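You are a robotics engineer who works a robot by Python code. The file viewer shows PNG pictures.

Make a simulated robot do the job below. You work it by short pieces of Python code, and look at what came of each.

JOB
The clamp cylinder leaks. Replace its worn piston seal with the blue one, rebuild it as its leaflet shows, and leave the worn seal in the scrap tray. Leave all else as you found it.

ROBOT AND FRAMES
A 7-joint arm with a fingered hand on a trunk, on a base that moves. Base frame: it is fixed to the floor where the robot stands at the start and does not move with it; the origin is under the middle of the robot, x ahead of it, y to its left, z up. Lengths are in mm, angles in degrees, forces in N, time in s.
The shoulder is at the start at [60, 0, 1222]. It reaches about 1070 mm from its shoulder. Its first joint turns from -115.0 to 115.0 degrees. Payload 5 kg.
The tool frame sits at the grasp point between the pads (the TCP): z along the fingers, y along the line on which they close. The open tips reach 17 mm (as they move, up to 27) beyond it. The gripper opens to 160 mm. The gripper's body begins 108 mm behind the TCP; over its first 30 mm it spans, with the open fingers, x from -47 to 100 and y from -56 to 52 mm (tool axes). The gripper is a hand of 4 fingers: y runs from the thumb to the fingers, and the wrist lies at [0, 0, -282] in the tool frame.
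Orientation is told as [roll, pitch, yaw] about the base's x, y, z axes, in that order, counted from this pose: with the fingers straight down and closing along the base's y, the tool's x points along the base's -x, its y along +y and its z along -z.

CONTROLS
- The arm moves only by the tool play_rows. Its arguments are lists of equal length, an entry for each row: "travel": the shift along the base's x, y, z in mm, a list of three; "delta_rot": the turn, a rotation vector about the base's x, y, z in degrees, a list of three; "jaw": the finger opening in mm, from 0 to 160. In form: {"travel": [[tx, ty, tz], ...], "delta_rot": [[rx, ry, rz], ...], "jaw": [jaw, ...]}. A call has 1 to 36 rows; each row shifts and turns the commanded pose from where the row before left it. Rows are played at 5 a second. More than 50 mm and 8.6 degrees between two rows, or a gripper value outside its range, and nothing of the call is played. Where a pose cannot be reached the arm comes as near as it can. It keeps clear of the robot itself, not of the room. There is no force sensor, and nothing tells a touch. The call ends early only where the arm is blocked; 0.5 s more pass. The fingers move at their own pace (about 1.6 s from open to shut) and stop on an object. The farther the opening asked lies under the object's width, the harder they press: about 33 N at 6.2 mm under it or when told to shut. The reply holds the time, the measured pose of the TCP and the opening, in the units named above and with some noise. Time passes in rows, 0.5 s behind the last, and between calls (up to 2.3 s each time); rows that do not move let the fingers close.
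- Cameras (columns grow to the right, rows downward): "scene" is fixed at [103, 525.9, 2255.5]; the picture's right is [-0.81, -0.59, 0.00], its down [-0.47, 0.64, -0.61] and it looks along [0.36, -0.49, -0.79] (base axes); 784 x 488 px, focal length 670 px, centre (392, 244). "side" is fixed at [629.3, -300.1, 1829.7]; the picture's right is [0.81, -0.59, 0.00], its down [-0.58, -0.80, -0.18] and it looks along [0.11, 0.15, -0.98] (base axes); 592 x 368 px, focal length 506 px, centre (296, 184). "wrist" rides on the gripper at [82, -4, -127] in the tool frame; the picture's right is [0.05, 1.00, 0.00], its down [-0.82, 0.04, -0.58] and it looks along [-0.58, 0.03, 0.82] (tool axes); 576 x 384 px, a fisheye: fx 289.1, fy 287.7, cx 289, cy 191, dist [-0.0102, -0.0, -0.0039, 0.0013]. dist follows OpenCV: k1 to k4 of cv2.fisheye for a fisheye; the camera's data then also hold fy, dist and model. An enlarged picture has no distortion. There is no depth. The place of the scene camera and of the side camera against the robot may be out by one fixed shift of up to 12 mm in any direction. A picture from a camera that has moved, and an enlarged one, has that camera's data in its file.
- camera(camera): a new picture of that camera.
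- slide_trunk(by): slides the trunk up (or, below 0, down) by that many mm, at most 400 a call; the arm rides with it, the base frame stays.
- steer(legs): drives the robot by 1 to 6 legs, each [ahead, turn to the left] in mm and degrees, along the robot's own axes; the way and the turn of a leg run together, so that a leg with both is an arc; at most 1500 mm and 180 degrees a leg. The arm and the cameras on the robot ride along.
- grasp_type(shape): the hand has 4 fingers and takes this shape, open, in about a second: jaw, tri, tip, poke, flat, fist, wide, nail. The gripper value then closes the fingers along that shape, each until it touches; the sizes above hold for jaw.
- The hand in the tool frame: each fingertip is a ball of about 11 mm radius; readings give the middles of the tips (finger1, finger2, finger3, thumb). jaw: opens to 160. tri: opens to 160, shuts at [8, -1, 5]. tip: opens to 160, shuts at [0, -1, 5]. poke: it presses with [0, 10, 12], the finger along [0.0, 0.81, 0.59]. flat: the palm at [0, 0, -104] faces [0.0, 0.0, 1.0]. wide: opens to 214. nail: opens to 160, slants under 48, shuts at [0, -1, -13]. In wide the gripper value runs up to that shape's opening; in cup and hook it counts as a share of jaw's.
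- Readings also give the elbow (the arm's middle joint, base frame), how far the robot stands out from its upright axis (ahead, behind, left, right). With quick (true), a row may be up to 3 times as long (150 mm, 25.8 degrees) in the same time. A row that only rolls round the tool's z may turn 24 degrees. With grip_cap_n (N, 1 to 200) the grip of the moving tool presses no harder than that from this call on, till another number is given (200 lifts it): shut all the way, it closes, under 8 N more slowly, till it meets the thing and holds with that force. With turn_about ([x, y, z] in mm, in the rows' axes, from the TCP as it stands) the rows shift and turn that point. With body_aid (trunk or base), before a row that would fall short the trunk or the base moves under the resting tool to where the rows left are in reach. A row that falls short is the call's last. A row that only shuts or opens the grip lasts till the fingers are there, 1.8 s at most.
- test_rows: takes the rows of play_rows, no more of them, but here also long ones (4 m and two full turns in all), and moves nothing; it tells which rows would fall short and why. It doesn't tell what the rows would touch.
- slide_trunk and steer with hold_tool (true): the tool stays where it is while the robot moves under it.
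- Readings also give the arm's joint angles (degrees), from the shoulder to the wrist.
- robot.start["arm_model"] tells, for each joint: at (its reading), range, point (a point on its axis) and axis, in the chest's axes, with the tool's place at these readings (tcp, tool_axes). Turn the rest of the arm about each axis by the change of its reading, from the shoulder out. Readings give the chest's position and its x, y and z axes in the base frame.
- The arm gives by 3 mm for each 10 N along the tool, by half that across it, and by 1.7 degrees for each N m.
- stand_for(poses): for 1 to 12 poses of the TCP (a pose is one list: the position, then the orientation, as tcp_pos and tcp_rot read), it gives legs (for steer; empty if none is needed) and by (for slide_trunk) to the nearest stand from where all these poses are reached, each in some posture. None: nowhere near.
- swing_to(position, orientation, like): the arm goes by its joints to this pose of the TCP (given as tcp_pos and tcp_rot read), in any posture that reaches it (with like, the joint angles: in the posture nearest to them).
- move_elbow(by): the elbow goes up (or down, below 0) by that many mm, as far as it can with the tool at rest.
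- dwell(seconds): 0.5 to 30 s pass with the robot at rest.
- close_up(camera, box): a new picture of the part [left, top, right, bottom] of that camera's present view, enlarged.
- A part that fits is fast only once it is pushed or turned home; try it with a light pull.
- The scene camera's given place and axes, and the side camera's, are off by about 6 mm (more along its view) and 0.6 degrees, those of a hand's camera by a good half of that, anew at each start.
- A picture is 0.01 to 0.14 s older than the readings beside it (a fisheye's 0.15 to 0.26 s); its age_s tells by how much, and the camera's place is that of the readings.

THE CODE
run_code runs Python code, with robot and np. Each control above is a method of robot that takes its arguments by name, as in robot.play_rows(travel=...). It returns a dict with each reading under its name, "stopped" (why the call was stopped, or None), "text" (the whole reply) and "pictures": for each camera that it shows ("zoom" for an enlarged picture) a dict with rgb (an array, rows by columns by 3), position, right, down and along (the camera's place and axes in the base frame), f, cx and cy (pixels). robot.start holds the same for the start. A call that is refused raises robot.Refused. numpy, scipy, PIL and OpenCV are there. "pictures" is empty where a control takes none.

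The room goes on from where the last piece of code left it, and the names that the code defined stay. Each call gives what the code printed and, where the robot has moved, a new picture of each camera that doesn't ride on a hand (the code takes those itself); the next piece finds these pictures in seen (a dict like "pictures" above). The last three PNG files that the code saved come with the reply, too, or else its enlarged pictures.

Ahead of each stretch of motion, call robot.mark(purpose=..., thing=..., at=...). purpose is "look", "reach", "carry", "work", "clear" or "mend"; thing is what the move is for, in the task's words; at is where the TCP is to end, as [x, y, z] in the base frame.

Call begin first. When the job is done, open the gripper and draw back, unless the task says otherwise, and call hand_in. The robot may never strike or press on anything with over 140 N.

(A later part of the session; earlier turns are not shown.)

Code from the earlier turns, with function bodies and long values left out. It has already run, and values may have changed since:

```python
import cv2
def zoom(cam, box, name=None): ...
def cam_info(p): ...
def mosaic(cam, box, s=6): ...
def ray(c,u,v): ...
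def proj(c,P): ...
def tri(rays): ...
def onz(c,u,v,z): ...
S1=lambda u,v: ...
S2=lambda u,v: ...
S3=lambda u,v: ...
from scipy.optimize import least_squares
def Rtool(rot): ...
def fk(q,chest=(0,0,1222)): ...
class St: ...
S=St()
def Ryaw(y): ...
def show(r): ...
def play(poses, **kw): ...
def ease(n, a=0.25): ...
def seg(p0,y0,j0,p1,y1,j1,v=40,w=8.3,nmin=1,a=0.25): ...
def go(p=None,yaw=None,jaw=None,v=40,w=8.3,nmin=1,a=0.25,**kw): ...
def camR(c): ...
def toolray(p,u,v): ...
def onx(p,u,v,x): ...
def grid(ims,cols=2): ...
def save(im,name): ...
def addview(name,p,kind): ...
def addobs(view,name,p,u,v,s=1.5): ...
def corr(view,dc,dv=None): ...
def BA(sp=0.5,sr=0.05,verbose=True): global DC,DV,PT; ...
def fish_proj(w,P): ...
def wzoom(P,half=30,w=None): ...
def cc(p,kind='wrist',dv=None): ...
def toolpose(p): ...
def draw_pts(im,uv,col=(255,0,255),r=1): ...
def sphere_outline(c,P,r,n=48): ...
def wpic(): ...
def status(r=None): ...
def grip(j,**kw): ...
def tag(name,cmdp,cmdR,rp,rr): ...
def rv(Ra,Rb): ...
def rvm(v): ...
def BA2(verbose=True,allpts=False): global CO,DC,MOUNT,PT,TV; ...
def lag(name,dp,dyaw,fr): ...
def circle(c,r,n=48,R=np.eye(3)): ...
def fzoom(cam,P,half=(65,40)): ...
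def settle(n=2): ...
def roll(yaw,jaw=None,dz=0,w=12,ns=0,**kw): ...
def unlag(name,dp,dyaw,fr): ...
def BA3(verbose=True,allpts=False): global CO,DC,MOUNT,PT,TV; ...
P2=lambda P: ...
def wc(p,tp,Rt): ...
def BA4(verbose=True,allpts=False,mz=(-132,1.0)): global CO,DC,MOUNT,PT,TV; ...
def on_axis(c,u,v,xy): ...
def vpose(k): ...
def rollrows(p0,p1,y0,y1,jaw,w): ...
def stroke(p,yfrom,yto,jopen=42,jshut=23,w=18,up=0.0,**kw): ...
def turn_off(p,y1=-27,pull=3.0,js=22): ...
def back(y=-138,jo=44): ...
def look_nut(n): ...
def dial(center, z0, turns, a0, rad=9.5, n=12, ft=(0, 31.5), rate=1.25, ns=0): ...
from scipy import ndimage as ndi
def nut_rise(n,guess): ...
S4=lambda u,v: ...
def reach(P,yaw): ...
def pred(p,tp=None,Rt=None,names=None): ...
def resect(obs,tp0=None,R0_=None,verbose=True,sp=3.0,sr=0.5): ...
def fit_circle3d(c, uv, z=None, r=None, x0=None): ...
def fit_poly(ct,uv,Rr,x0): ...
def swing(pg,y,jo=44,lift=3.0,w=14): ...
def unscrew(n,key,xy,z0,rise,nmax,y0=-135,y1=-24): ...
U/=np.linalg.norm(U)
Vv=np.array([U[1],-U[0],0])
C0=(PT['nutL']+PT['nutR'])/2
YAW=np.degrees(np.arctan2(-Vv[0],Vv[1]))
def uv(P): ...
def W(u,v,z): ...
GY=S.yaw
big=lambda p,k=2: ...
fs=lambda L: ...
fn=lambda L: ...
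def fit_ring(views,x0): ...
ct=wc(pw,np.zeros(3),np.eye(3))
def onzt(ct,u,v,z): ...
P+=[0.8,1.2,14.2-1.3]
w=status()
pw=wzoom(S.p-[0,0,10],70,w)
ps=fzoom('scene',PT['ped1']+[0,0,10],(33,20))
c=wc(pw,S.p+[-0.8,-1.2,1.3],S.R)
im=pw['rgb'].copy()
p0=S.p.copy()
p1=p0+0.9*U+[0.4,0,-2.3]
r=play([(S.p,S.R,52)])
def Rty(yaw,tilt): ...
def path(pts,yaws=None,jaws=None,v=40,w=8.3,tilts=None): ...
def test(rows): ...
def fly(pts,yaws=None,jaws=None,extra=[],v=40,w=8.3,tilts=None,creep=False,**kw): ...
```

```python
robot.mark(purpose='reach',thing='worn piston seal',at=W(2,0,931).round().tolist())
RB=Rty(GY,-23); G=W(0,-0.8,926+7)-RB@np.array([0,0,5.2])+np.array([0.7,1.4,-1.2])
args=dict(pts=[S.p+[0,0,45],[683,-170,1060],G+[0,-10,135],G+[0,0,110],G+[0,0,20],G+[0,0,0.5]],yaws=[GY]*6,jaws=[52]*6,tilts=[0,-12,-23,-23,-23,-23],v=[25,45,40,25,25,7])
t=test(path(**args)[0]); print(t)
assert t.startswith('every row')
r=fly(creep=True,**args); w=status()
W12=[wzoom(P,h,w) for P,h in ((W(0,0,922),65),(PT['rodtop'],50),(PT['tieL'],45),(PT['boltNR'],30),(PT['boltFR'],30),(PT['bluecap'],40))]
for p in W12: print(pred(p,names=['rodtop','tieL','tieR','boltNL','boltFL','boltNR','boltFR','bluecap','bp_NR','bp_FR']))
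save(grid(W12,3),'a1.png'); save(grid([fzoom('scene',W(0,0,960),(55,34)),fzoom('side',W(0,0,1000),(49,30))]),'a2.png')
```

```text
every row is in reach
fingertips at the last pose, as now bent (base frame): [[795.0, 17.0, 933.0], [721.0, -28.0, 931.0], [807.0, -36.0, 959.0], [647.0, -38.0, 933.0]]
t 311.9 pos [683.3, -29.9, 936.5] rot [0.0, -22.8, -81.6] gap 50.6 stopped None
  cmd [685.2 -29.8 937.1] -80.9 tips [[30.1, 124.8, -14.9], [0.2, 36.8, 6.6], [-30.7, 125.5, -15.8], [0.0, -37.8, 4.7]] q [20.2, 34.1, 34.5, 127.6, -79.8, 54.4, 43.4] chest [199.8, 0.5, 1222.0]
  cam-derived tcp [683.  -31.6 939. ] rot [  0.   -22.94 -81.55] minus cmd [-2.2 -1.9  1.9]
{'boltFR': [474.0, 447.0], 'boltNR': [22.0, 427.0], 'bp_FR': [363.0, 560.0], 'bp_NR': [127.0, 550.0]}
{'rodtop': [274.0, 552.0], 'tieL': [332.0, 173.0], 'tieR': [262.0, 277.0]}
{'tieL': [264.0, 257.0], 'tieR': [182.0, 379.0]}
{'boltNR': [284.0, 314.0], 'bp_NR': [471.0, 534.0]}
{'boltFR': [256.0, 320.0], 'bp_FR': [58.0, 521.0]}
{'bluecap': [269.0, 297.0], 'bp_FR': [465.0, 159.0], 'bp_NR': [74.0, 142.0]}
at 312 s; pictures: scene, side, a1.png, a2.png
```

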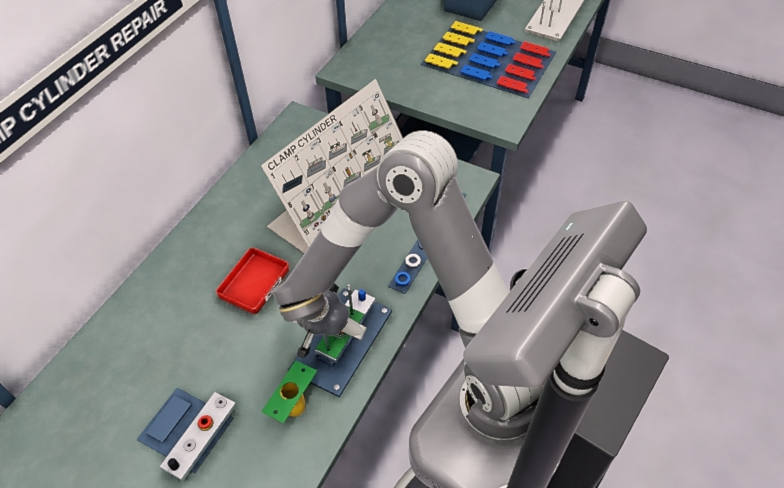

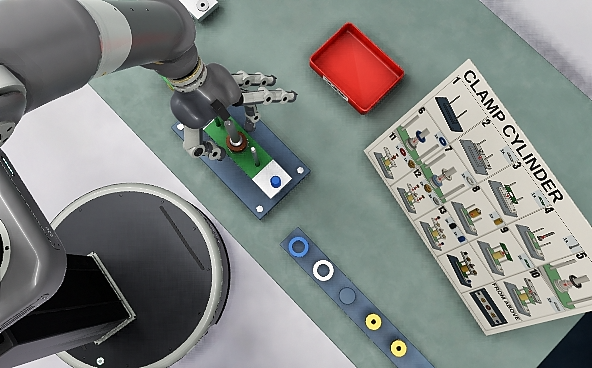

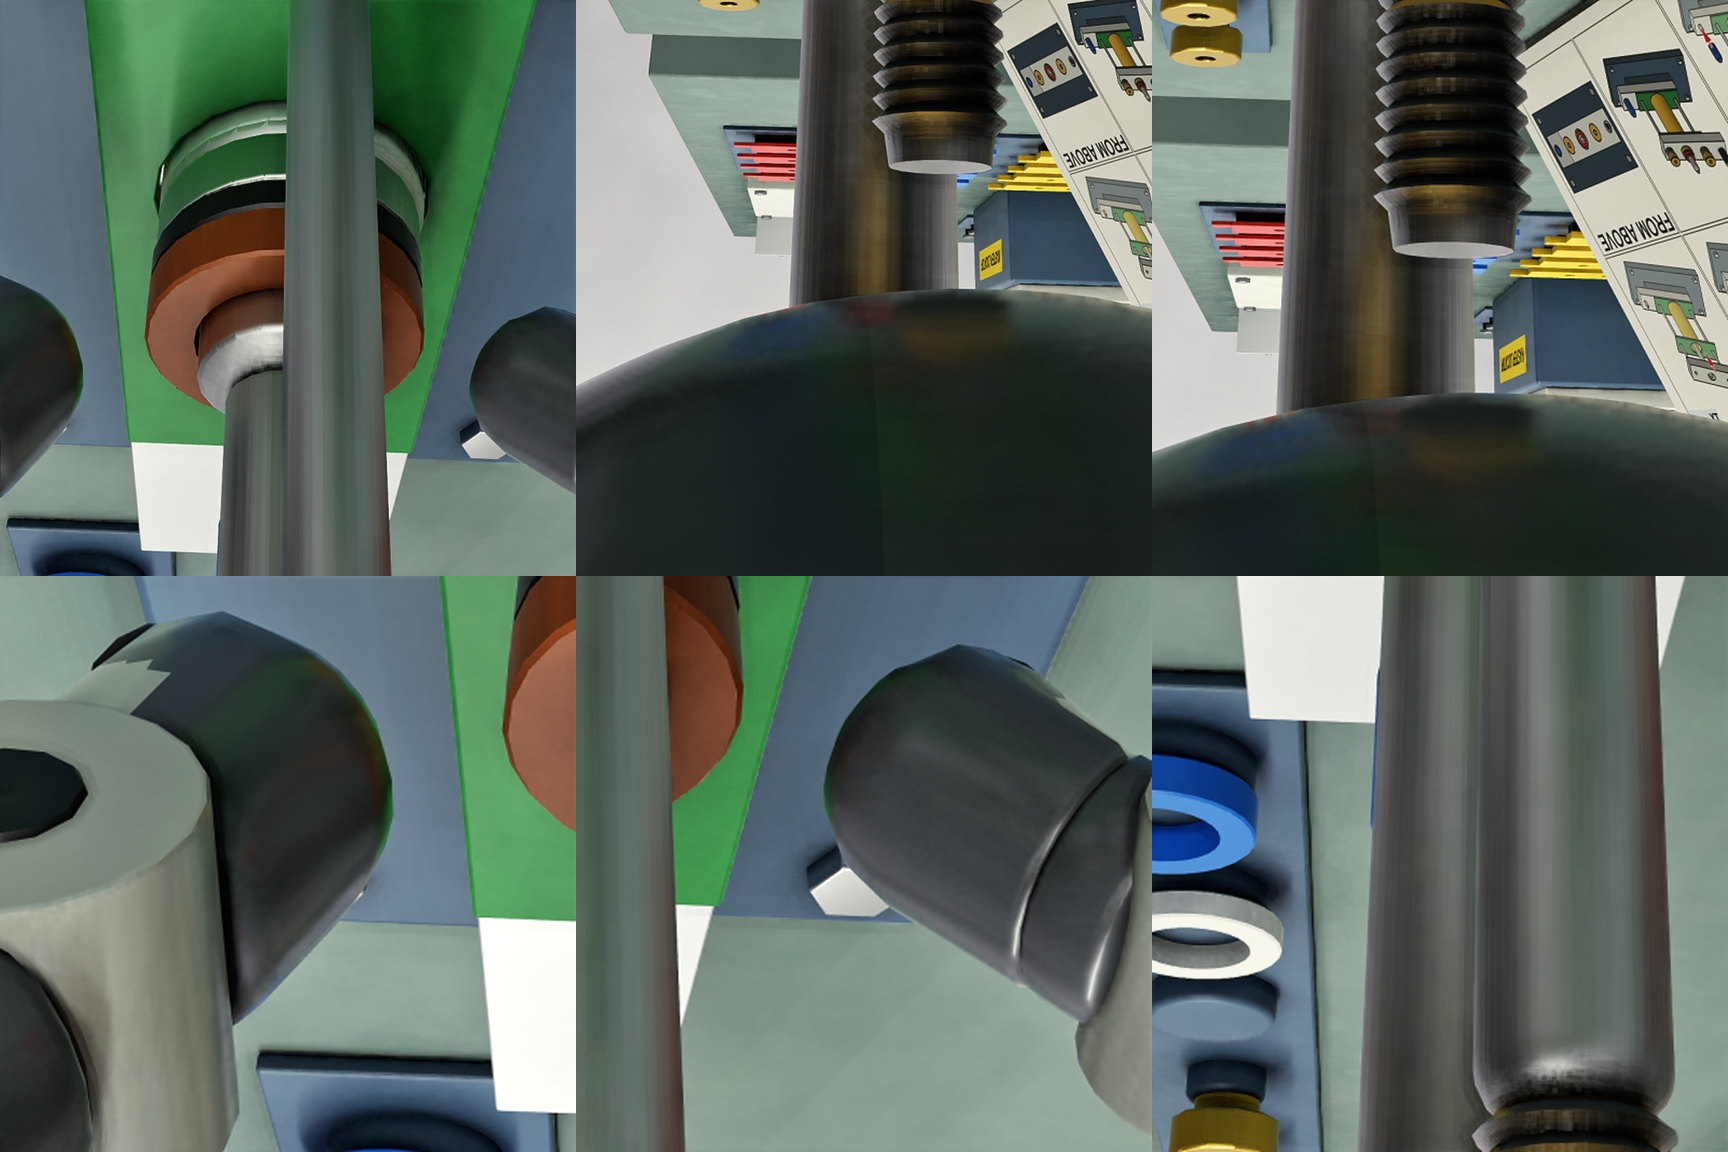

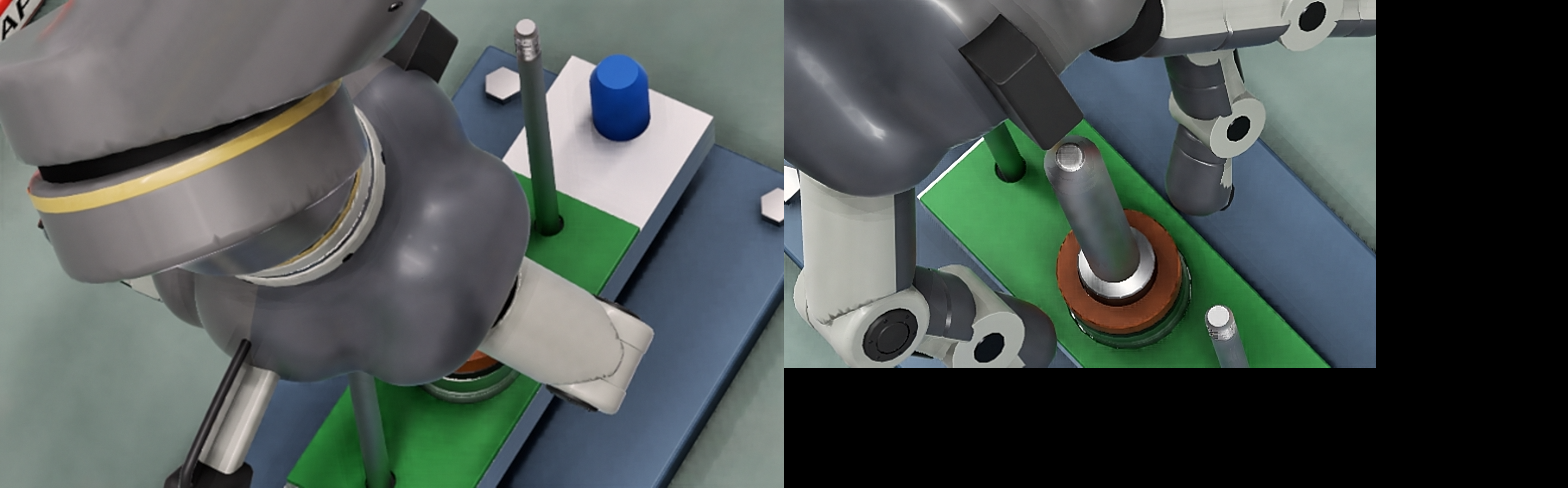

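```python
tp,Rt=resect([(W12[2],'tieL',301,250),(W12[3],'bp_NR',496,534),(W12[5],'bp_NR',97,142),(W12[0],'gask_NR',131,443),(W12[4],'boltFR',274,318),(W12[5],'blue',5,250)][:5],sr=0.3)
pinch=tp+Rt@np.array([0,0.4,5.4]); print('pinch',uv(pinch))
c=wc(W12[0],tp,Rt); print('brown top',fit_ring([(c,[(145,325),(424,335),(270,248),(185,272),(163,372),(205,403),(400,385),(395,275)])]+[(cc(fzoom('side',W(0,0,1000),(49,30)),'side'),[(1057-784,272),(1180-784,268),(1118-784,331),(1135-784,210)])],[*C0[:2],925,19]))
```

```text
true-cmd [-2.74  2.21  0.93 -0.22 -0.11 -0.34] res [ 0.1  0.  -0.   0.1  0.2  0.1 -0.5 -3.  -0.   0.6]
pinch [  3.77687793  -1.87460123 933.05046712]
brown top (array([  0.27,  -0.97, 923.43]), np.float64(19.59), np.float64(0.7))
at 312 s; pictures: 528_zoom.png
```

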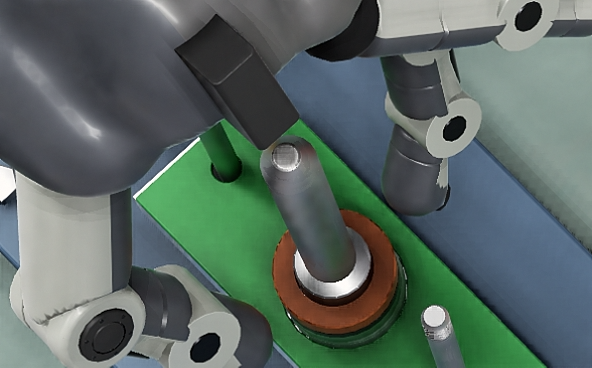

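```python
p0=S.p.copy(); p1=p0-1.4*U+1.0*Vv-[0,0,7.0]
r=play([(p0+(p1-p0)*0.4,S.R,50),(p0+(p1-p0)*0.8,S.R,48),(p1,S.R,46),(p1,S.R,0),(p1,S.R,0)],grip_cap_n=9); show(r); w=status()
a=grid([wzoom(W(0,0,922),65,w),fzoom('side',W(0,0,960),(40,25))]); save(a,'a1.png')
assert 28<r['finger_gap']<40
robot.mark(purpose='carry',thing='worn seal to the scrap tray',at=[955,-40,880])
r=play([(p1+[0,0,dz],S.R,0) for dz in (2,5,9,13,17,19,19.1)]); show(r); w=status()
save(grid([wzoom(W(0,0,935),65,w),fzoom('side',W(0,0,960),(40,25))]),'a2.png')
save(grid([fzoom('side',np.array([965,-40,865]),(66,41)),fzoom('scene',np.array([965,-40,865]),(65,40))]),'a3.png')
```

```text
t 314.1 pos [685.7, -32.6, 929.8] rot [0.0, -22.8, -81.6] gap 33.2 stopped None
  cmd [686.4 -31.  930.1] -80.9 tips [[30.2, 107.0, -0.5], [-0.4, 27.3, 6.6], [-29.0, 107.2, -1.1], [0.2, -29.6, 3.7]] q [19.8, 35.1, 33.7, 127.3, -80.8, 53.9, 44.2] chest [199.7, 0.5, 1222.0]
  cam-derived tcp [685.1 -32.7 932. ] rot [  0.19 -23.02 -81.54] minus cmd [-1.3 -1.7  1.9]
t 315.7 pos [683.8, -31.4, 949.2] rot [0.0, -22.8, -81.6] gap 33.5 stopped None
  cmd [686.4 -31.  949.2] -80.9 tips [[31.0, 105.1, 0.6], [-0.4, 27.3, 6.6], [-29.6, 98.9, 3.2], [0.2, -29.6, 3.7]] q [21.0, 32.4, 35.1, 127.6, -77.8, 54.8, 40.9] chest [199.9, 0.5, 1222.0]
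  cam-derived tcp [684.5 -32.2 950.1] rot [ -0.03 -22.9  -81.5 ] minus cmd [-1.9 -1.2  0.9]
at 316 s; pictures: scene, side, a1.png, a2.png, a3.png
```

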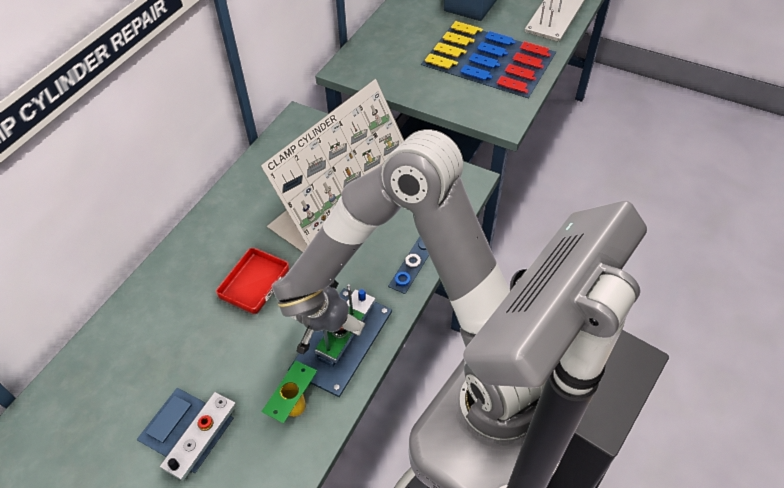

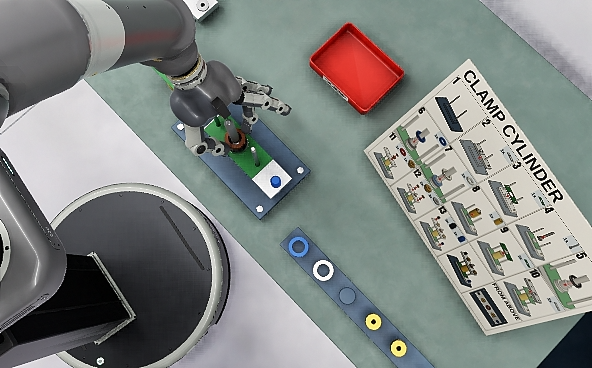

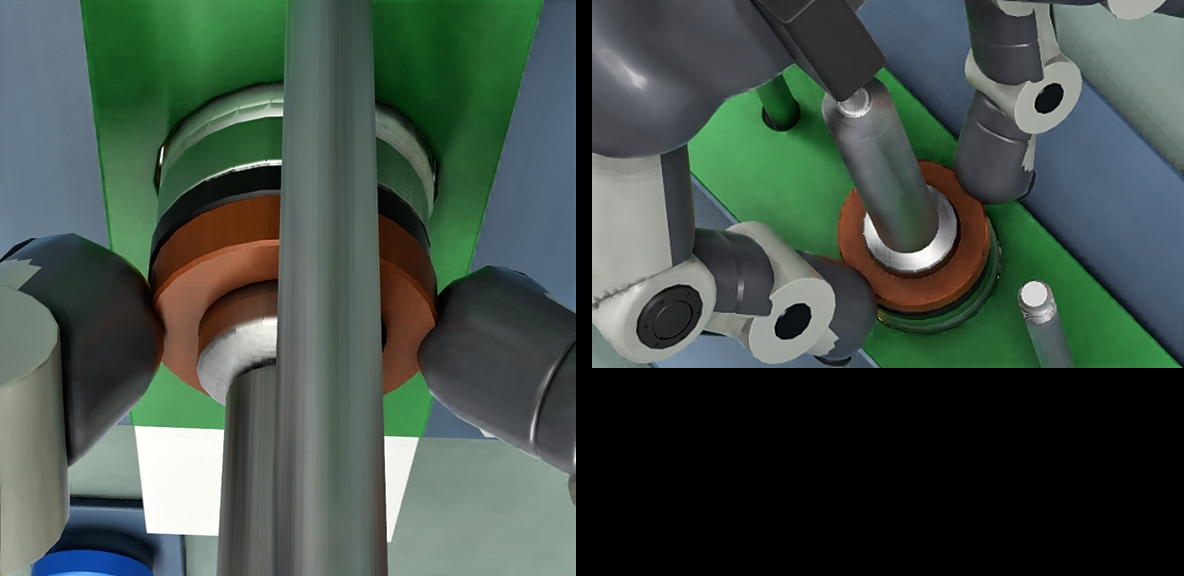

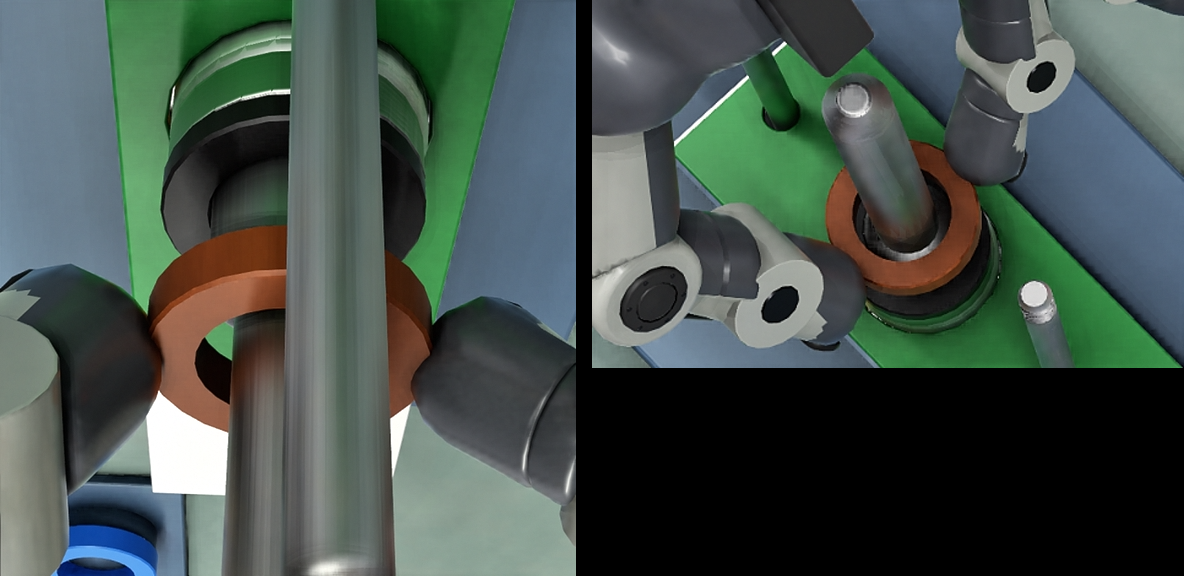

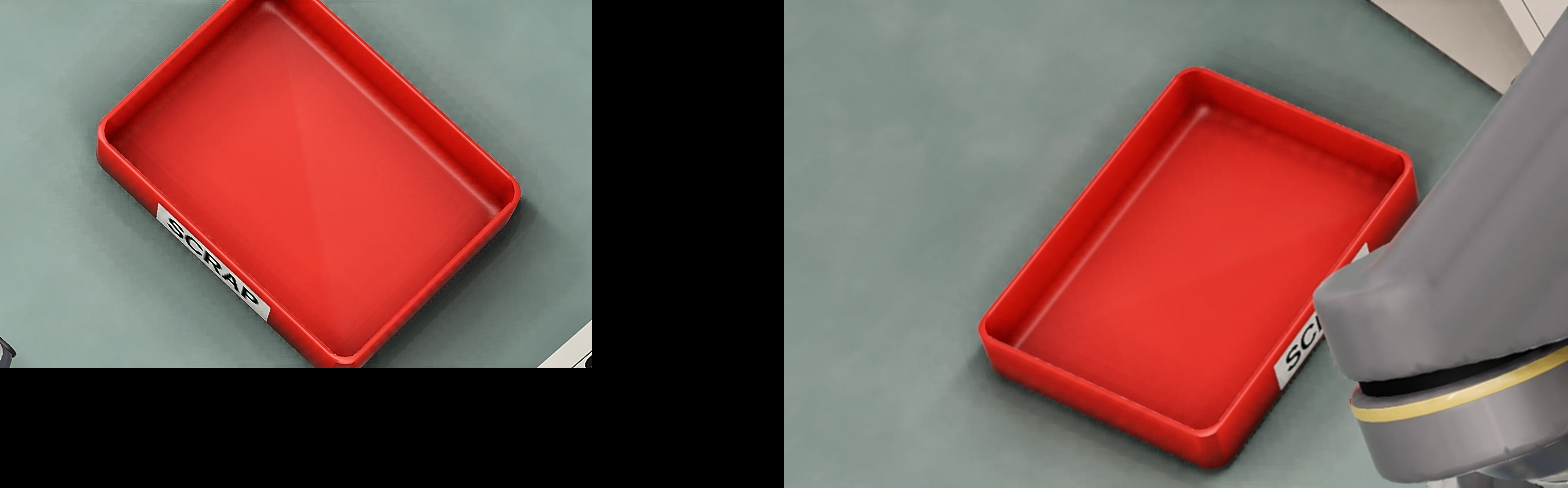

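```python
pa=fzoom('side',np.array([965,-40,865]),(66,41)); pb=fzoom('scene',np.array([965,-40,865]),(65,40)); ca=cc(pa,'side'); cb=cc(pb,'scene')
for nm,a,b in (('NL',(101,130),(426,433)),('FR',(517,192),(406,71)),('NR',(345,361),(624,160))):
    P,e=tri([ray(ca,*a),ray(cb,*b)]); print(nm,P.round(1),uv(P).round(1),np.round(e,1))
for z in (879,882):
    print(z,[uv(onz(cb,*b,z)).round(0).tolist() for b in ((310,390),(520,110),(290,195),(500,335))], [uv(onz(ca,*a,z)).round(0).tolist() for a in ((165,58),(435,282),(410,90),(215,248))])
```

```text
NL [904.2  34.  880.5] [ 33.2 226.2 880.5] [1. 1.]
FR [1040.4  -97.1  878.4] [-116.9  341.1  878.4] [0.2 0.2]
NR [ 929.7 -116.1  880.7] [-119.   228.8  880.7] [0.2 0.2]
879 [[37.0, 280.0, 879.0], [-122.0, 284.0, 879.0], [-39.0, 346.0, 879.0], [-21.0, 226.0, 879.0]] [[39.0, 273.0, 879.0], [-121.0, 284.0, 879.0], [-49.0, 342.0, 879.0], [-41.0, 225.0, 879.0]]
882 [[39.0, 278.0, 882.0], [-120.0, 283.0, 882.0], [-38.0, 344.0, 882.0], [-20.0, 225.0, 882.0]] [[38.0, 272.0, 882.0], [-121.0, 283.0, 882.0], [-50.0, 340.0, 882.0], [-42.0, 224.0, 882.0]]
at 316 s; pictures: 540_zoom.png, 541_zoom.png
```

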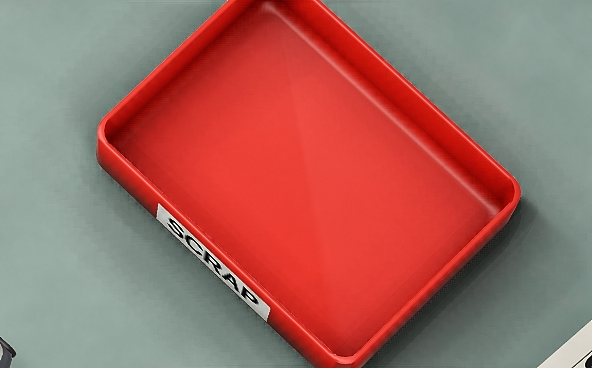

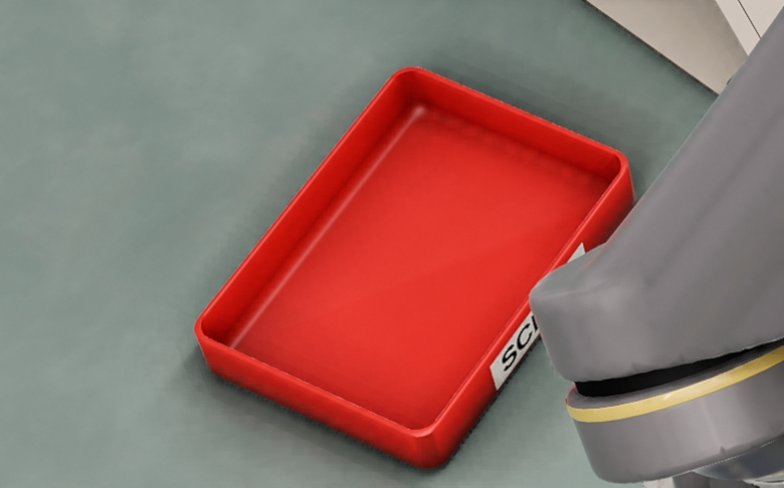

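```python
robot.mark(purpose='carry',thing='worn seal to the scrap tray',at=W(-29,278,874).round().tolist())
P=W(-29,278,874)+[0.7,1.2,-0.8]; p0=S.p.copy()
args=dict(pts=[p0+[0,0,40],p0+[0,0,118],W(-10,110,1060),W(-29,270,950),P+[0,0,35],P+[0,0,1]],yaws=[GY,GY,-45,YAW+90,YAW+90,YAW+90],tilts=[-23,-23,-12,0,0,0],v=[14,25,40,40,25,10])
t=test(path(**args)[0]); print(t); assert t.startswith('every row')
r=fly(**args); w=status()
save(grid([wzoom(S.p-[0,0,10],110,w),fzoom('scene',P,(55,34))]),'a1.png')
```

```text
every row is in reach
fingertips at the last pose, as now bent (base frame): [[920.0, 81.0, 873.0], [961.0, 8.0, 868.0], [981.0, 83.0, 871.0], [969.0, -49.0, 870.0]]
t 321.2 pos [963.7, -19.3, 874.6] rot [0.2, -0.1, 8.3] gap 33.4 stopped None
  cmd [965.5 -18.5 874.2] 8.7 tips [[30.3, 105.5, 0.1], [-0.4, 27.3, 6.6], [-29.6, 98.9, 3.2], [0.2, -29.6, 3.7]] q [22.9, 71.5, 43.1, 62.8, -67.4, 72.8, -97.8] chest [200.2, 0.7, 1221.1]
  cam-derived tcp [964.5 -18.5 875.5] rot [ 0.15 -0.18  8.32] minus cmd [-1.1  0.   1.3]
at 321 s; pictures: scene, side, a1.png
```

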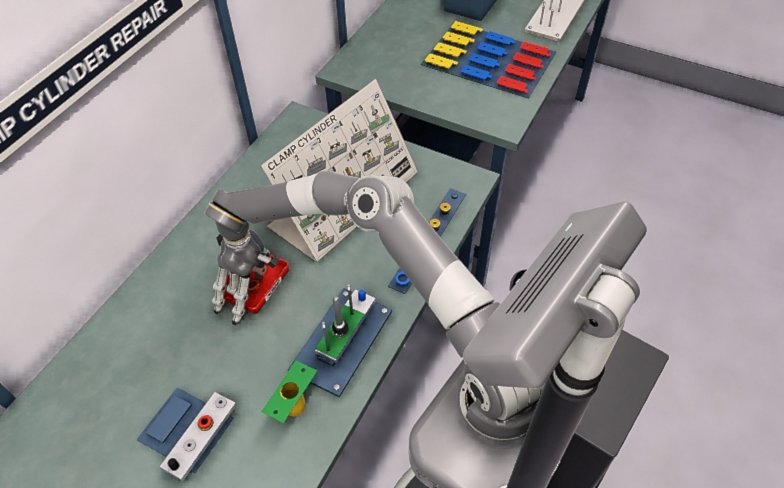

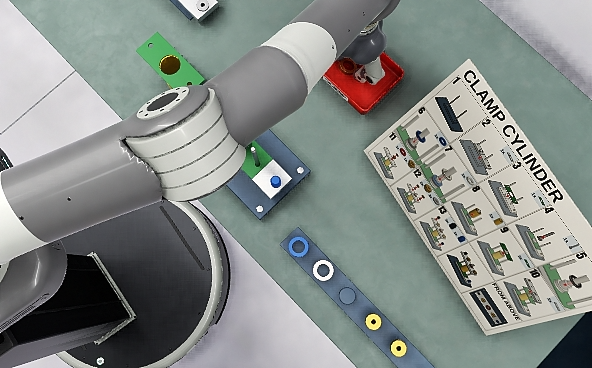

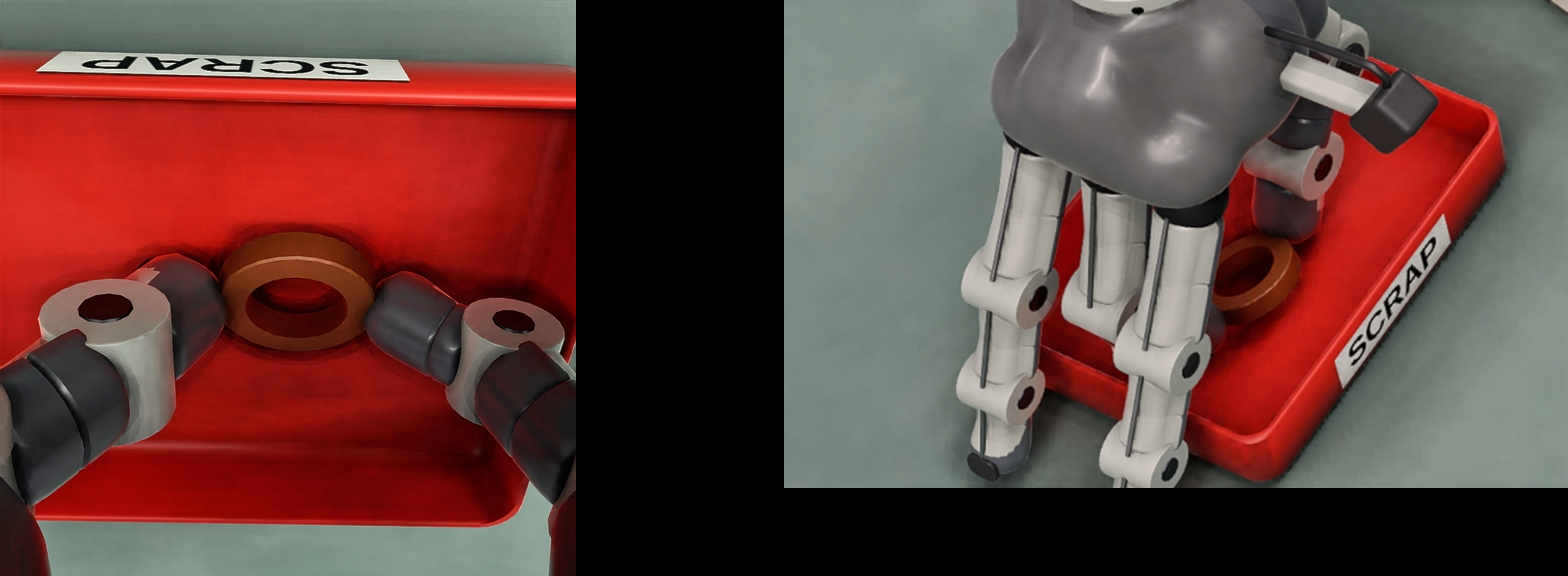

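```python
robot.mark(purpose='clear',thing='worn seal in the scrap tray',at=W(-29,260,960).round().tolist())
r=play([(S.p,S.R,49)])
robot.mark(purpose='reach',thing='blue seal',at=(PT['blue']+[0,0,7]).round().tolist())
G=PT['blue']+[0,0,6.4]-0.4*Vv+[0.8,1.3,-1.3]
args=dict(pts=[S.p+[0,0,50],[810,-130,985],[690,-252,935],G+[0,0,30],G+[0,0,1]],yaws=[S.yaw,-45,GY,GY,GY],jaws=[49,52,52,52,52],v=[22,40,40,25,9])
t=test(path(**args)[0]); print(t); assert t.startswith('every row')
r=fly(creep=True,**args); w=status()
pw=wzoom(S.p-[0,0,8],70,w); save(grid([pw,fzoom('scene',PT['blue'],(33,20))]),'a1.png'); save(grid([fzoom('side',np.array([965,-40,865]),(66,41)),fzoom('side',W(0,0,930),(33,20))]),'a2.png')
```

```text
every row is in reach
fingertips at the last pose, as now bent (base frame): [[785.0, -210.0, 891.0], [701.0, -252.0, 871.0], [792.0, -269.0, 890.0], [630.0, -263.0, 873.0]]
t 327.3 pos [666.2, -256.4, 876.4] rot [0.0, -0.2, -81.4] gap 50.7 stopped None
  cmd [ 667.1 -256.7  877. ] -80.9 tips [[29.3, 124.3, -14.0], [-0.7, 36.4, 5.9], [-31.3, 122.8, -12.8], [-0.1, -38.2, 4.3]] q [59.4, 44.6, 31.9, 115.1, -53.5, 38.0, -14.8] chest [200.1, 0.6, 1221.5]
  cam-derived tcp [ 665.9 -258.5  879. ] rot [ -0.01  -0.32 -81.31] minus cmd [-1.3 -1.8  2. ]
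at 327 s; pictures: scene, side, a1.png, a2.png
```

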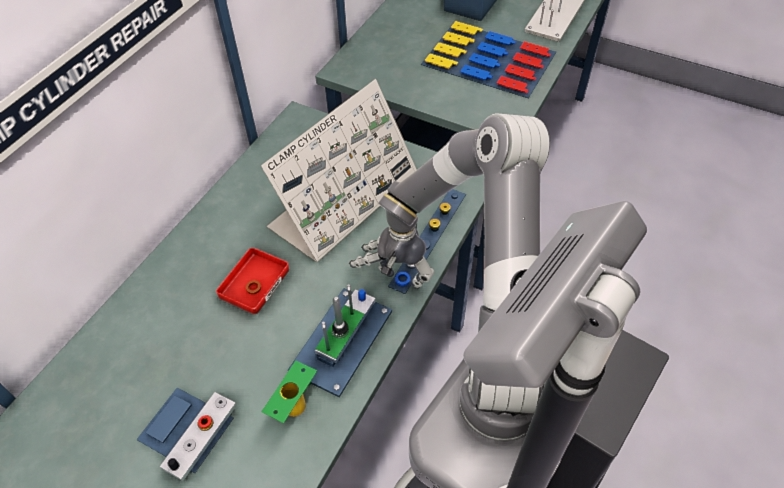

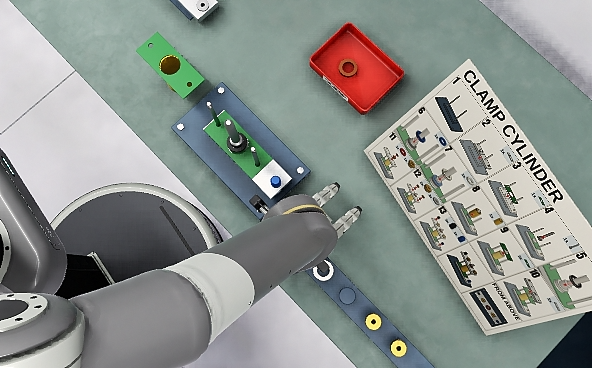

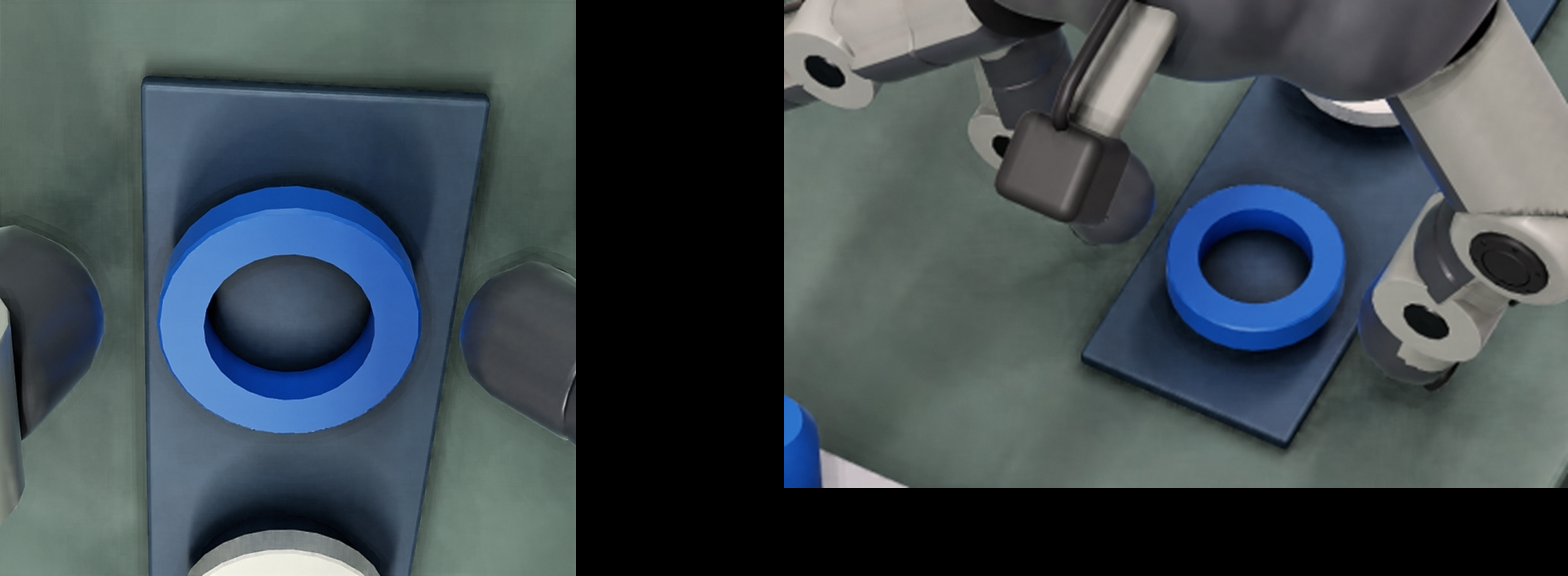

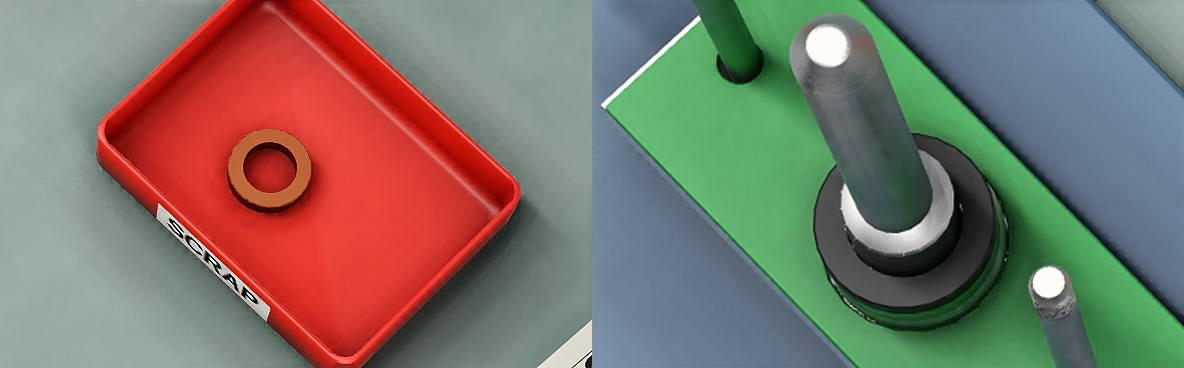

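```python
def edge_fit(pics,model,x0,sig,iters=(10,6,3,2),draw=True,thr=3.0):
    # pics: list of (picture, camera dict); model(x)-> list of (Nx3 points, Nx3 tangents[, picture indices])
    x=np.array(x0,float); sig=np.array(sig,float)
    G=[cv2.GaussianBlur(p['rgb'].astype(np.float32),(0,0),1.0) for p,c in pics]
    for rng in iters:
        M=[]
        for k,(p,c) in enumerate(pics):
            for j,m in enumerate(model(x)):
                if len(m)>2 and k not in m[2]: continue
                P,Tn=m[0],m[1]; a=proj(c,P); t=proj(c,P+0.05*Tn)-a; t/=np.linalg.norm(t,axis=1)[:,None]; n=np.stack([-t[:,1],t[:,0]],1)
                s=np.arange(-rng-1,rng+1.01,0.25); Q=a[:,None,:]+s[None,:,None]*n[:,None,:]
                H,Wd=G[k].shape[:2]; ok=(Q[...,0].min(1)>1)&(Q[...,0].max(1)<Wd-2)&(Q[...,1].min(1)>1)&(Q[...,1].max(1)<H-2)
                prof=cv2.remap(G[k],Q[...,0].astype(np.float32)-0.5,Q[...,1].astype(np.float32)-0.5,cv2.INTER_LINEAR)
                g=np.linalg.norm(prof[:,4:]-prof[:,:-4],axis=2); ss=s[2:-2]; gw=g*np.exp(-0.5*(ss/(0.9*rng))**2)
                i=gw.argmax(1); gm=g[np.arange(len(i)),i]; ok&=gm>thr
                M.append((k,j,ok,a+ss[i][:,None]*n,n))
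        def f(xx):
            m=model(xx); res=[((proj(pics[k][1],m[j][0])-q)*n).sum(1)[ok] for k,j,ok,q,n in M]
            return np.concatenate(res+[(xx-x0)/sig])
        s=least_squares(f,x,loss='cauchy',f_scale=max(0.7,rng/4)); x=s.x
    ims=[p['rgb'].copy() for p,c in pics]; m=model(x)
    for k,j,ok,q,n in M:
        a=proj(pics[k][1],m[j][0]); e=np.abs(((a-q)*n).sum(1))
        draw_pts(ims[k],a[ok&(e<1.5)],(255,0,255),1); draw_pts(ims[k],a[~(ok&(e<1.5))],(0,255,255),1)
    return x,ims,(np.abs(s.fun[:-len(x)])<1.5).mean().round(2)
def circ(c,r,R=np.eye(3),n=48,a0=0,a1=360):
    t=np.radians(np.linspace(a0,a1,n,endpoint=(a1-a0<360))); e1=R[:,0];e2=R[:,1]
    return np.array(c)+r*(np.outer(np.cos(t),e1)+np.outer(np.sin(t),e2)), np.outer(-np.sin(t),e1)+np.outer(np.cos(t),e2)
def line(a,b,n=30):
    a=np.array(a,float);b=np.array(b,float); return a+np.outer(np.linspace(0.03,0.97,n),b-a), np.tile((b-a)/np.linalg.norm(b-a),(n,1))
def toolcam(p): return wc(p,np.zeros(3),np.eye(3))
def ring_model(h):
    def m(x):
        R=rvm([x[3],x[4],0]); return [circ(x[:3],19.0,R),circ(x[:3],12.35,R),circ(x[:3]+R@[0,0,h],19.0,R,16,-55,55),circ(x[:3]+R@[0,0,h],12.35,R,12,125,235)]
    return m
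x,ims,q=edge_fit([(pw,toolcam(pw))],ring_model(8),[0,0.8,7.5,0,0],[5,5,5,2,2]); print(x.round(2),q); save(ims[0],'a1.png')
```

```text
[-1.52  0.78  8.09  0.34 -1.62] 0.97
at 327 s; pictures: a1.png
```

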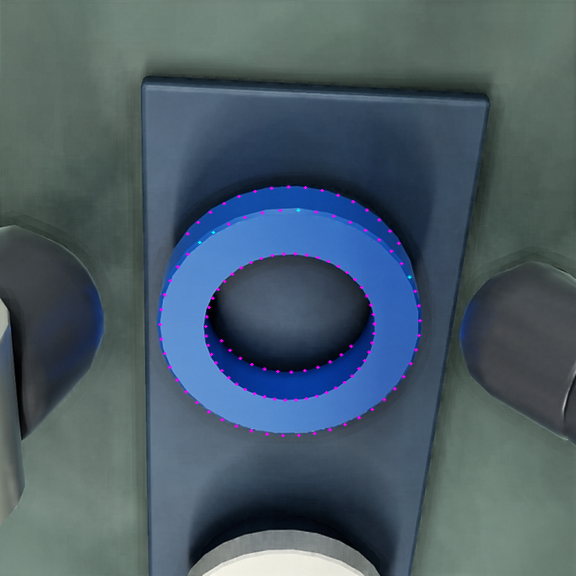

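```python
p1=S.p-0.8*U+0.5*Vv-[0,0,0.8]
r=play([(p1,S.R,46),(p1,S.R,0),(p1,S.R,0)],grip_cap_n=9); show(r); assert 28<r['finger_gap']<40
robot.mark(purpose='carry',thing='blue seal onto the piston',at=W(0,0,939).round().tolist())
G=W(0,-0.5,0)+[0.6,1.5,0]
at=lambda z:G+[0,0,z]
r=fly([p1+[0,0,25],[672,-200,1040],at(1075)+[0,-25,0],at(1066)],v=[12,35,35,20],creep=True); w=status()
pw=wzoom(S.p-[0,0,10],75,w); x,ims,q=edge_fit([(pw,toolcam(pw))],ring_model(8),[-0.8,0.4,7.5,0,0],[5,5,5,3,3]); print(x.round(2),q)
pq=wzoom(PT['tieL'],36,w); print(pred(pq,names=['tieL']),pred(pw,names=['rodtop']))
save(grid([ims[0],fzoom('scene',W(0,0,1040),(45,28))]),'a1.png')
```

```text
t 328.8 pos [667.8, -258.0, 874.5] rot [0.0, -0.2, -81.4] gap 35.5 stopped None
  cmd [ 667.7 -257.5  876.2] -80.9 tips [[30.6, 113.2, -5.4], [0.5, 26.5, 5.8], [-29.8, 108.4, -1.5], [0.1, -30.9, 2.5]] q [59.3, 44.8, 31.8, 114.9, -53.6, 38.0, -14.9] chest [200.1, 0.6, 1221.5]
t 332.1 pos [684.2, -31.2, 1066.2] rot [0.0, -0.1, -81.4] gap 34.1 stopped None
  cmd [ 685.7  -31.6 1066. ] -80.9 tips [[30.9, 100.6, 2.7], [0.5, 26.5, 5.8], [-30.3, 105.3, 1.4], [-0.4, -30.5, 4.2]] q [53.8, 19.1, 55.6, 122.5, -36.4, 56.7, -8.7] chest [199.7, 0.9, 1222.3]
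  cam-derived tcp [ 685.1  -31.8 1065.6] rot [ -0.05  -0.17 -81.48] minus cmd [-0.7 -0.1 -0.4]
[-0.19 -0.71  5.74 -0.89 -1.03] 0.93
{'tieL': [299.0, 353.0]} {'rodtop': [289.0, 258.0]}
at 332 s; pictures: scene, side, a1.png
```

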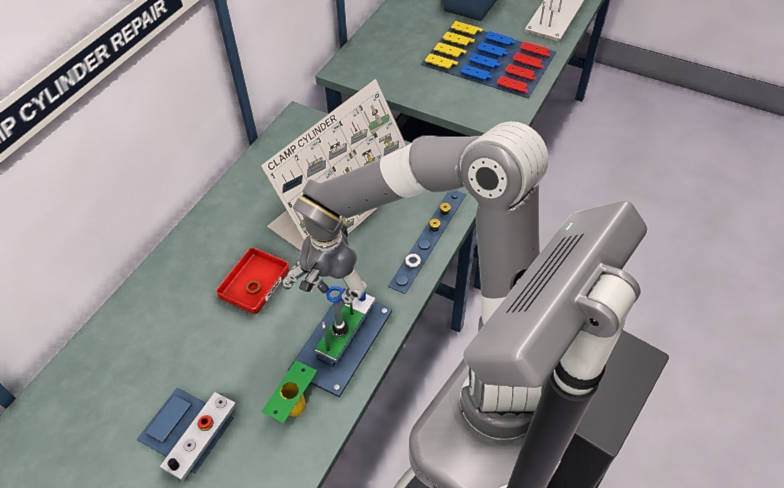

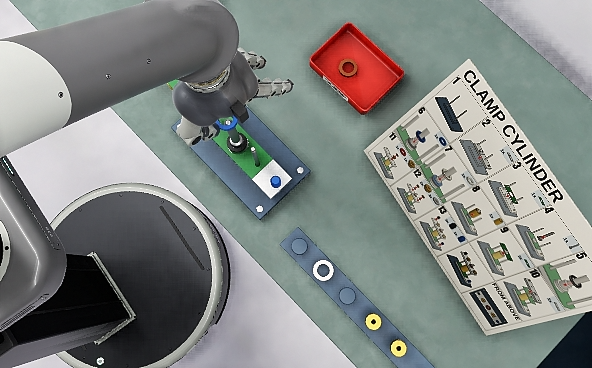

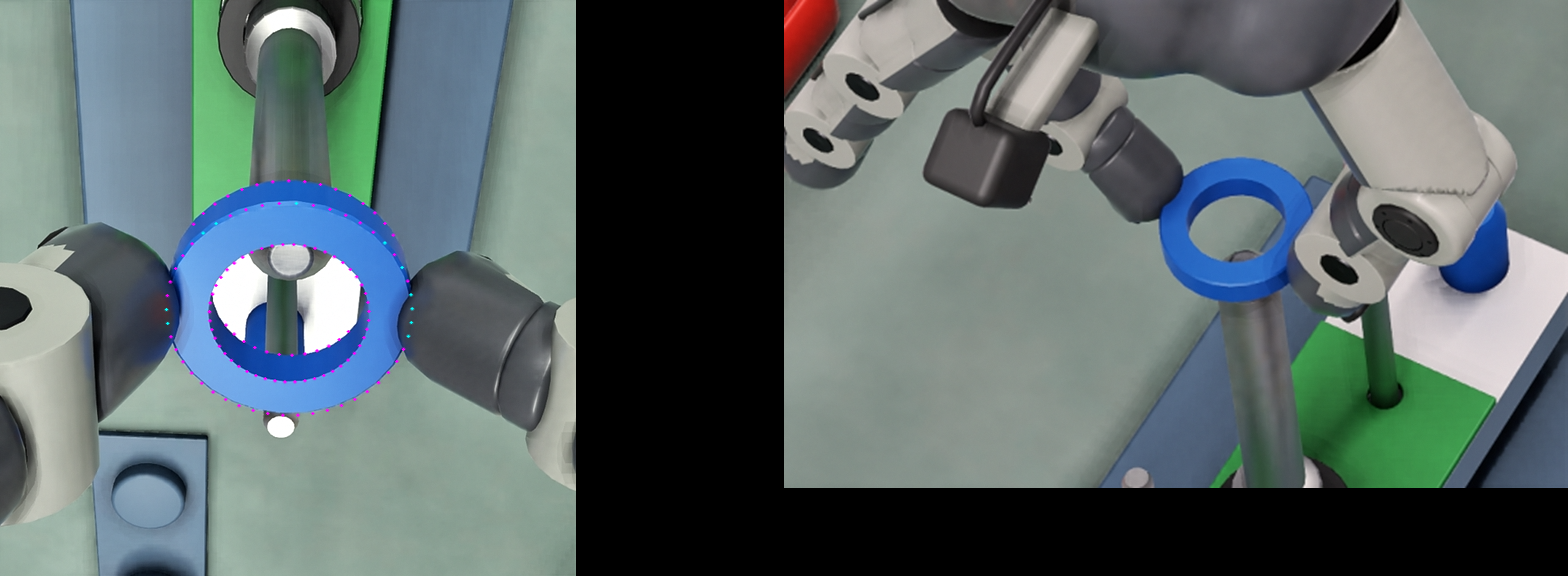

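```python
import inspect
print(S.p,S.yaw,S.jaw,S.tilt)
w=status()
save(w['rgb'],'a1.png') if isinstance(w,dict) else None
```

```text
[ 685.73576014  -31.61116022 1066.        ] -80.91172610370255 0.0 0
  cam-derived tcp [ 685.1  -31.8 1065.6] rot [ -0.05  -0.17 -81.48] minus cmd [-0.7 -0.1 -0.4]
at 332 s; pictures: a1.png
```

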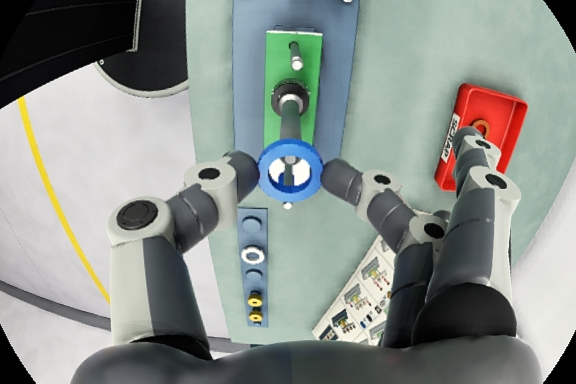

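```python
sc=robot.camera(camera='scene')['pictures']['scene']; sd=robot.camera(camera='side')['pictures']['side']
save(sc['rgb'],'a1.png'); save(sd['rgb'],'a2.png')
p=wzoom(W(0,0,940),70,w); save(p['rgb'],'a3.png')
print(sorted(PT.keys()))
```

```text
['black', 'blue', 'bluecap', 'boltFL', 'boltFR', 'boltNL', 'boltNR', 'bp_FR', 'bp_NR', 'gask_NR', 'nutL', 'nutR', 'parkL', 'parkR', 'ped1', 'ped2', 'ped3', 'ped4', 'ped5', 'rodtop', 'stripF', 'stripN', 'tieL', 'tieR', 'tp_FL', 'tp_FR', 'tp_NL', 'tp_NR']
at 332 s; pictures: a1.png, a2.png, a3.png
```

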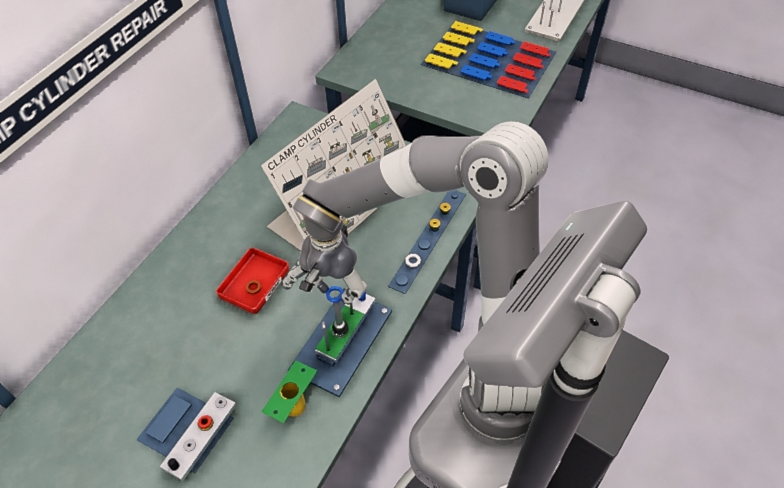

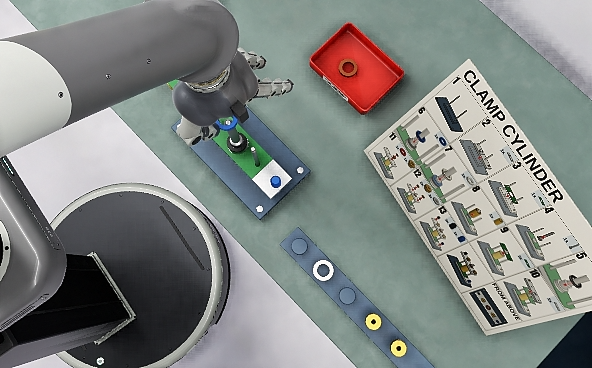

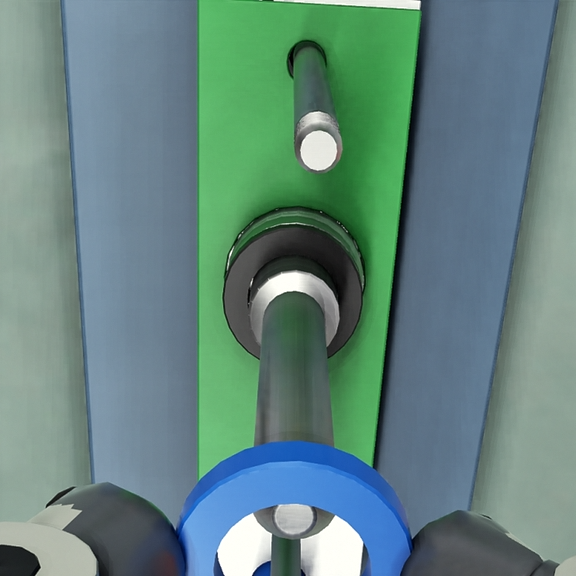

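```python
p1=zoom('side',[365,100,495,215]); p2=zoom('side',[470,200,592,335]); p3=zoom('side',[410,150,540,300])
save(p1['rgb'],'a1.png'); save(p2['rgb'],'a2.png'); save(p3['rgb'],'a3.png')
```

```text
at 332 s; pictures: a1.png, a2.png, a3.png
```

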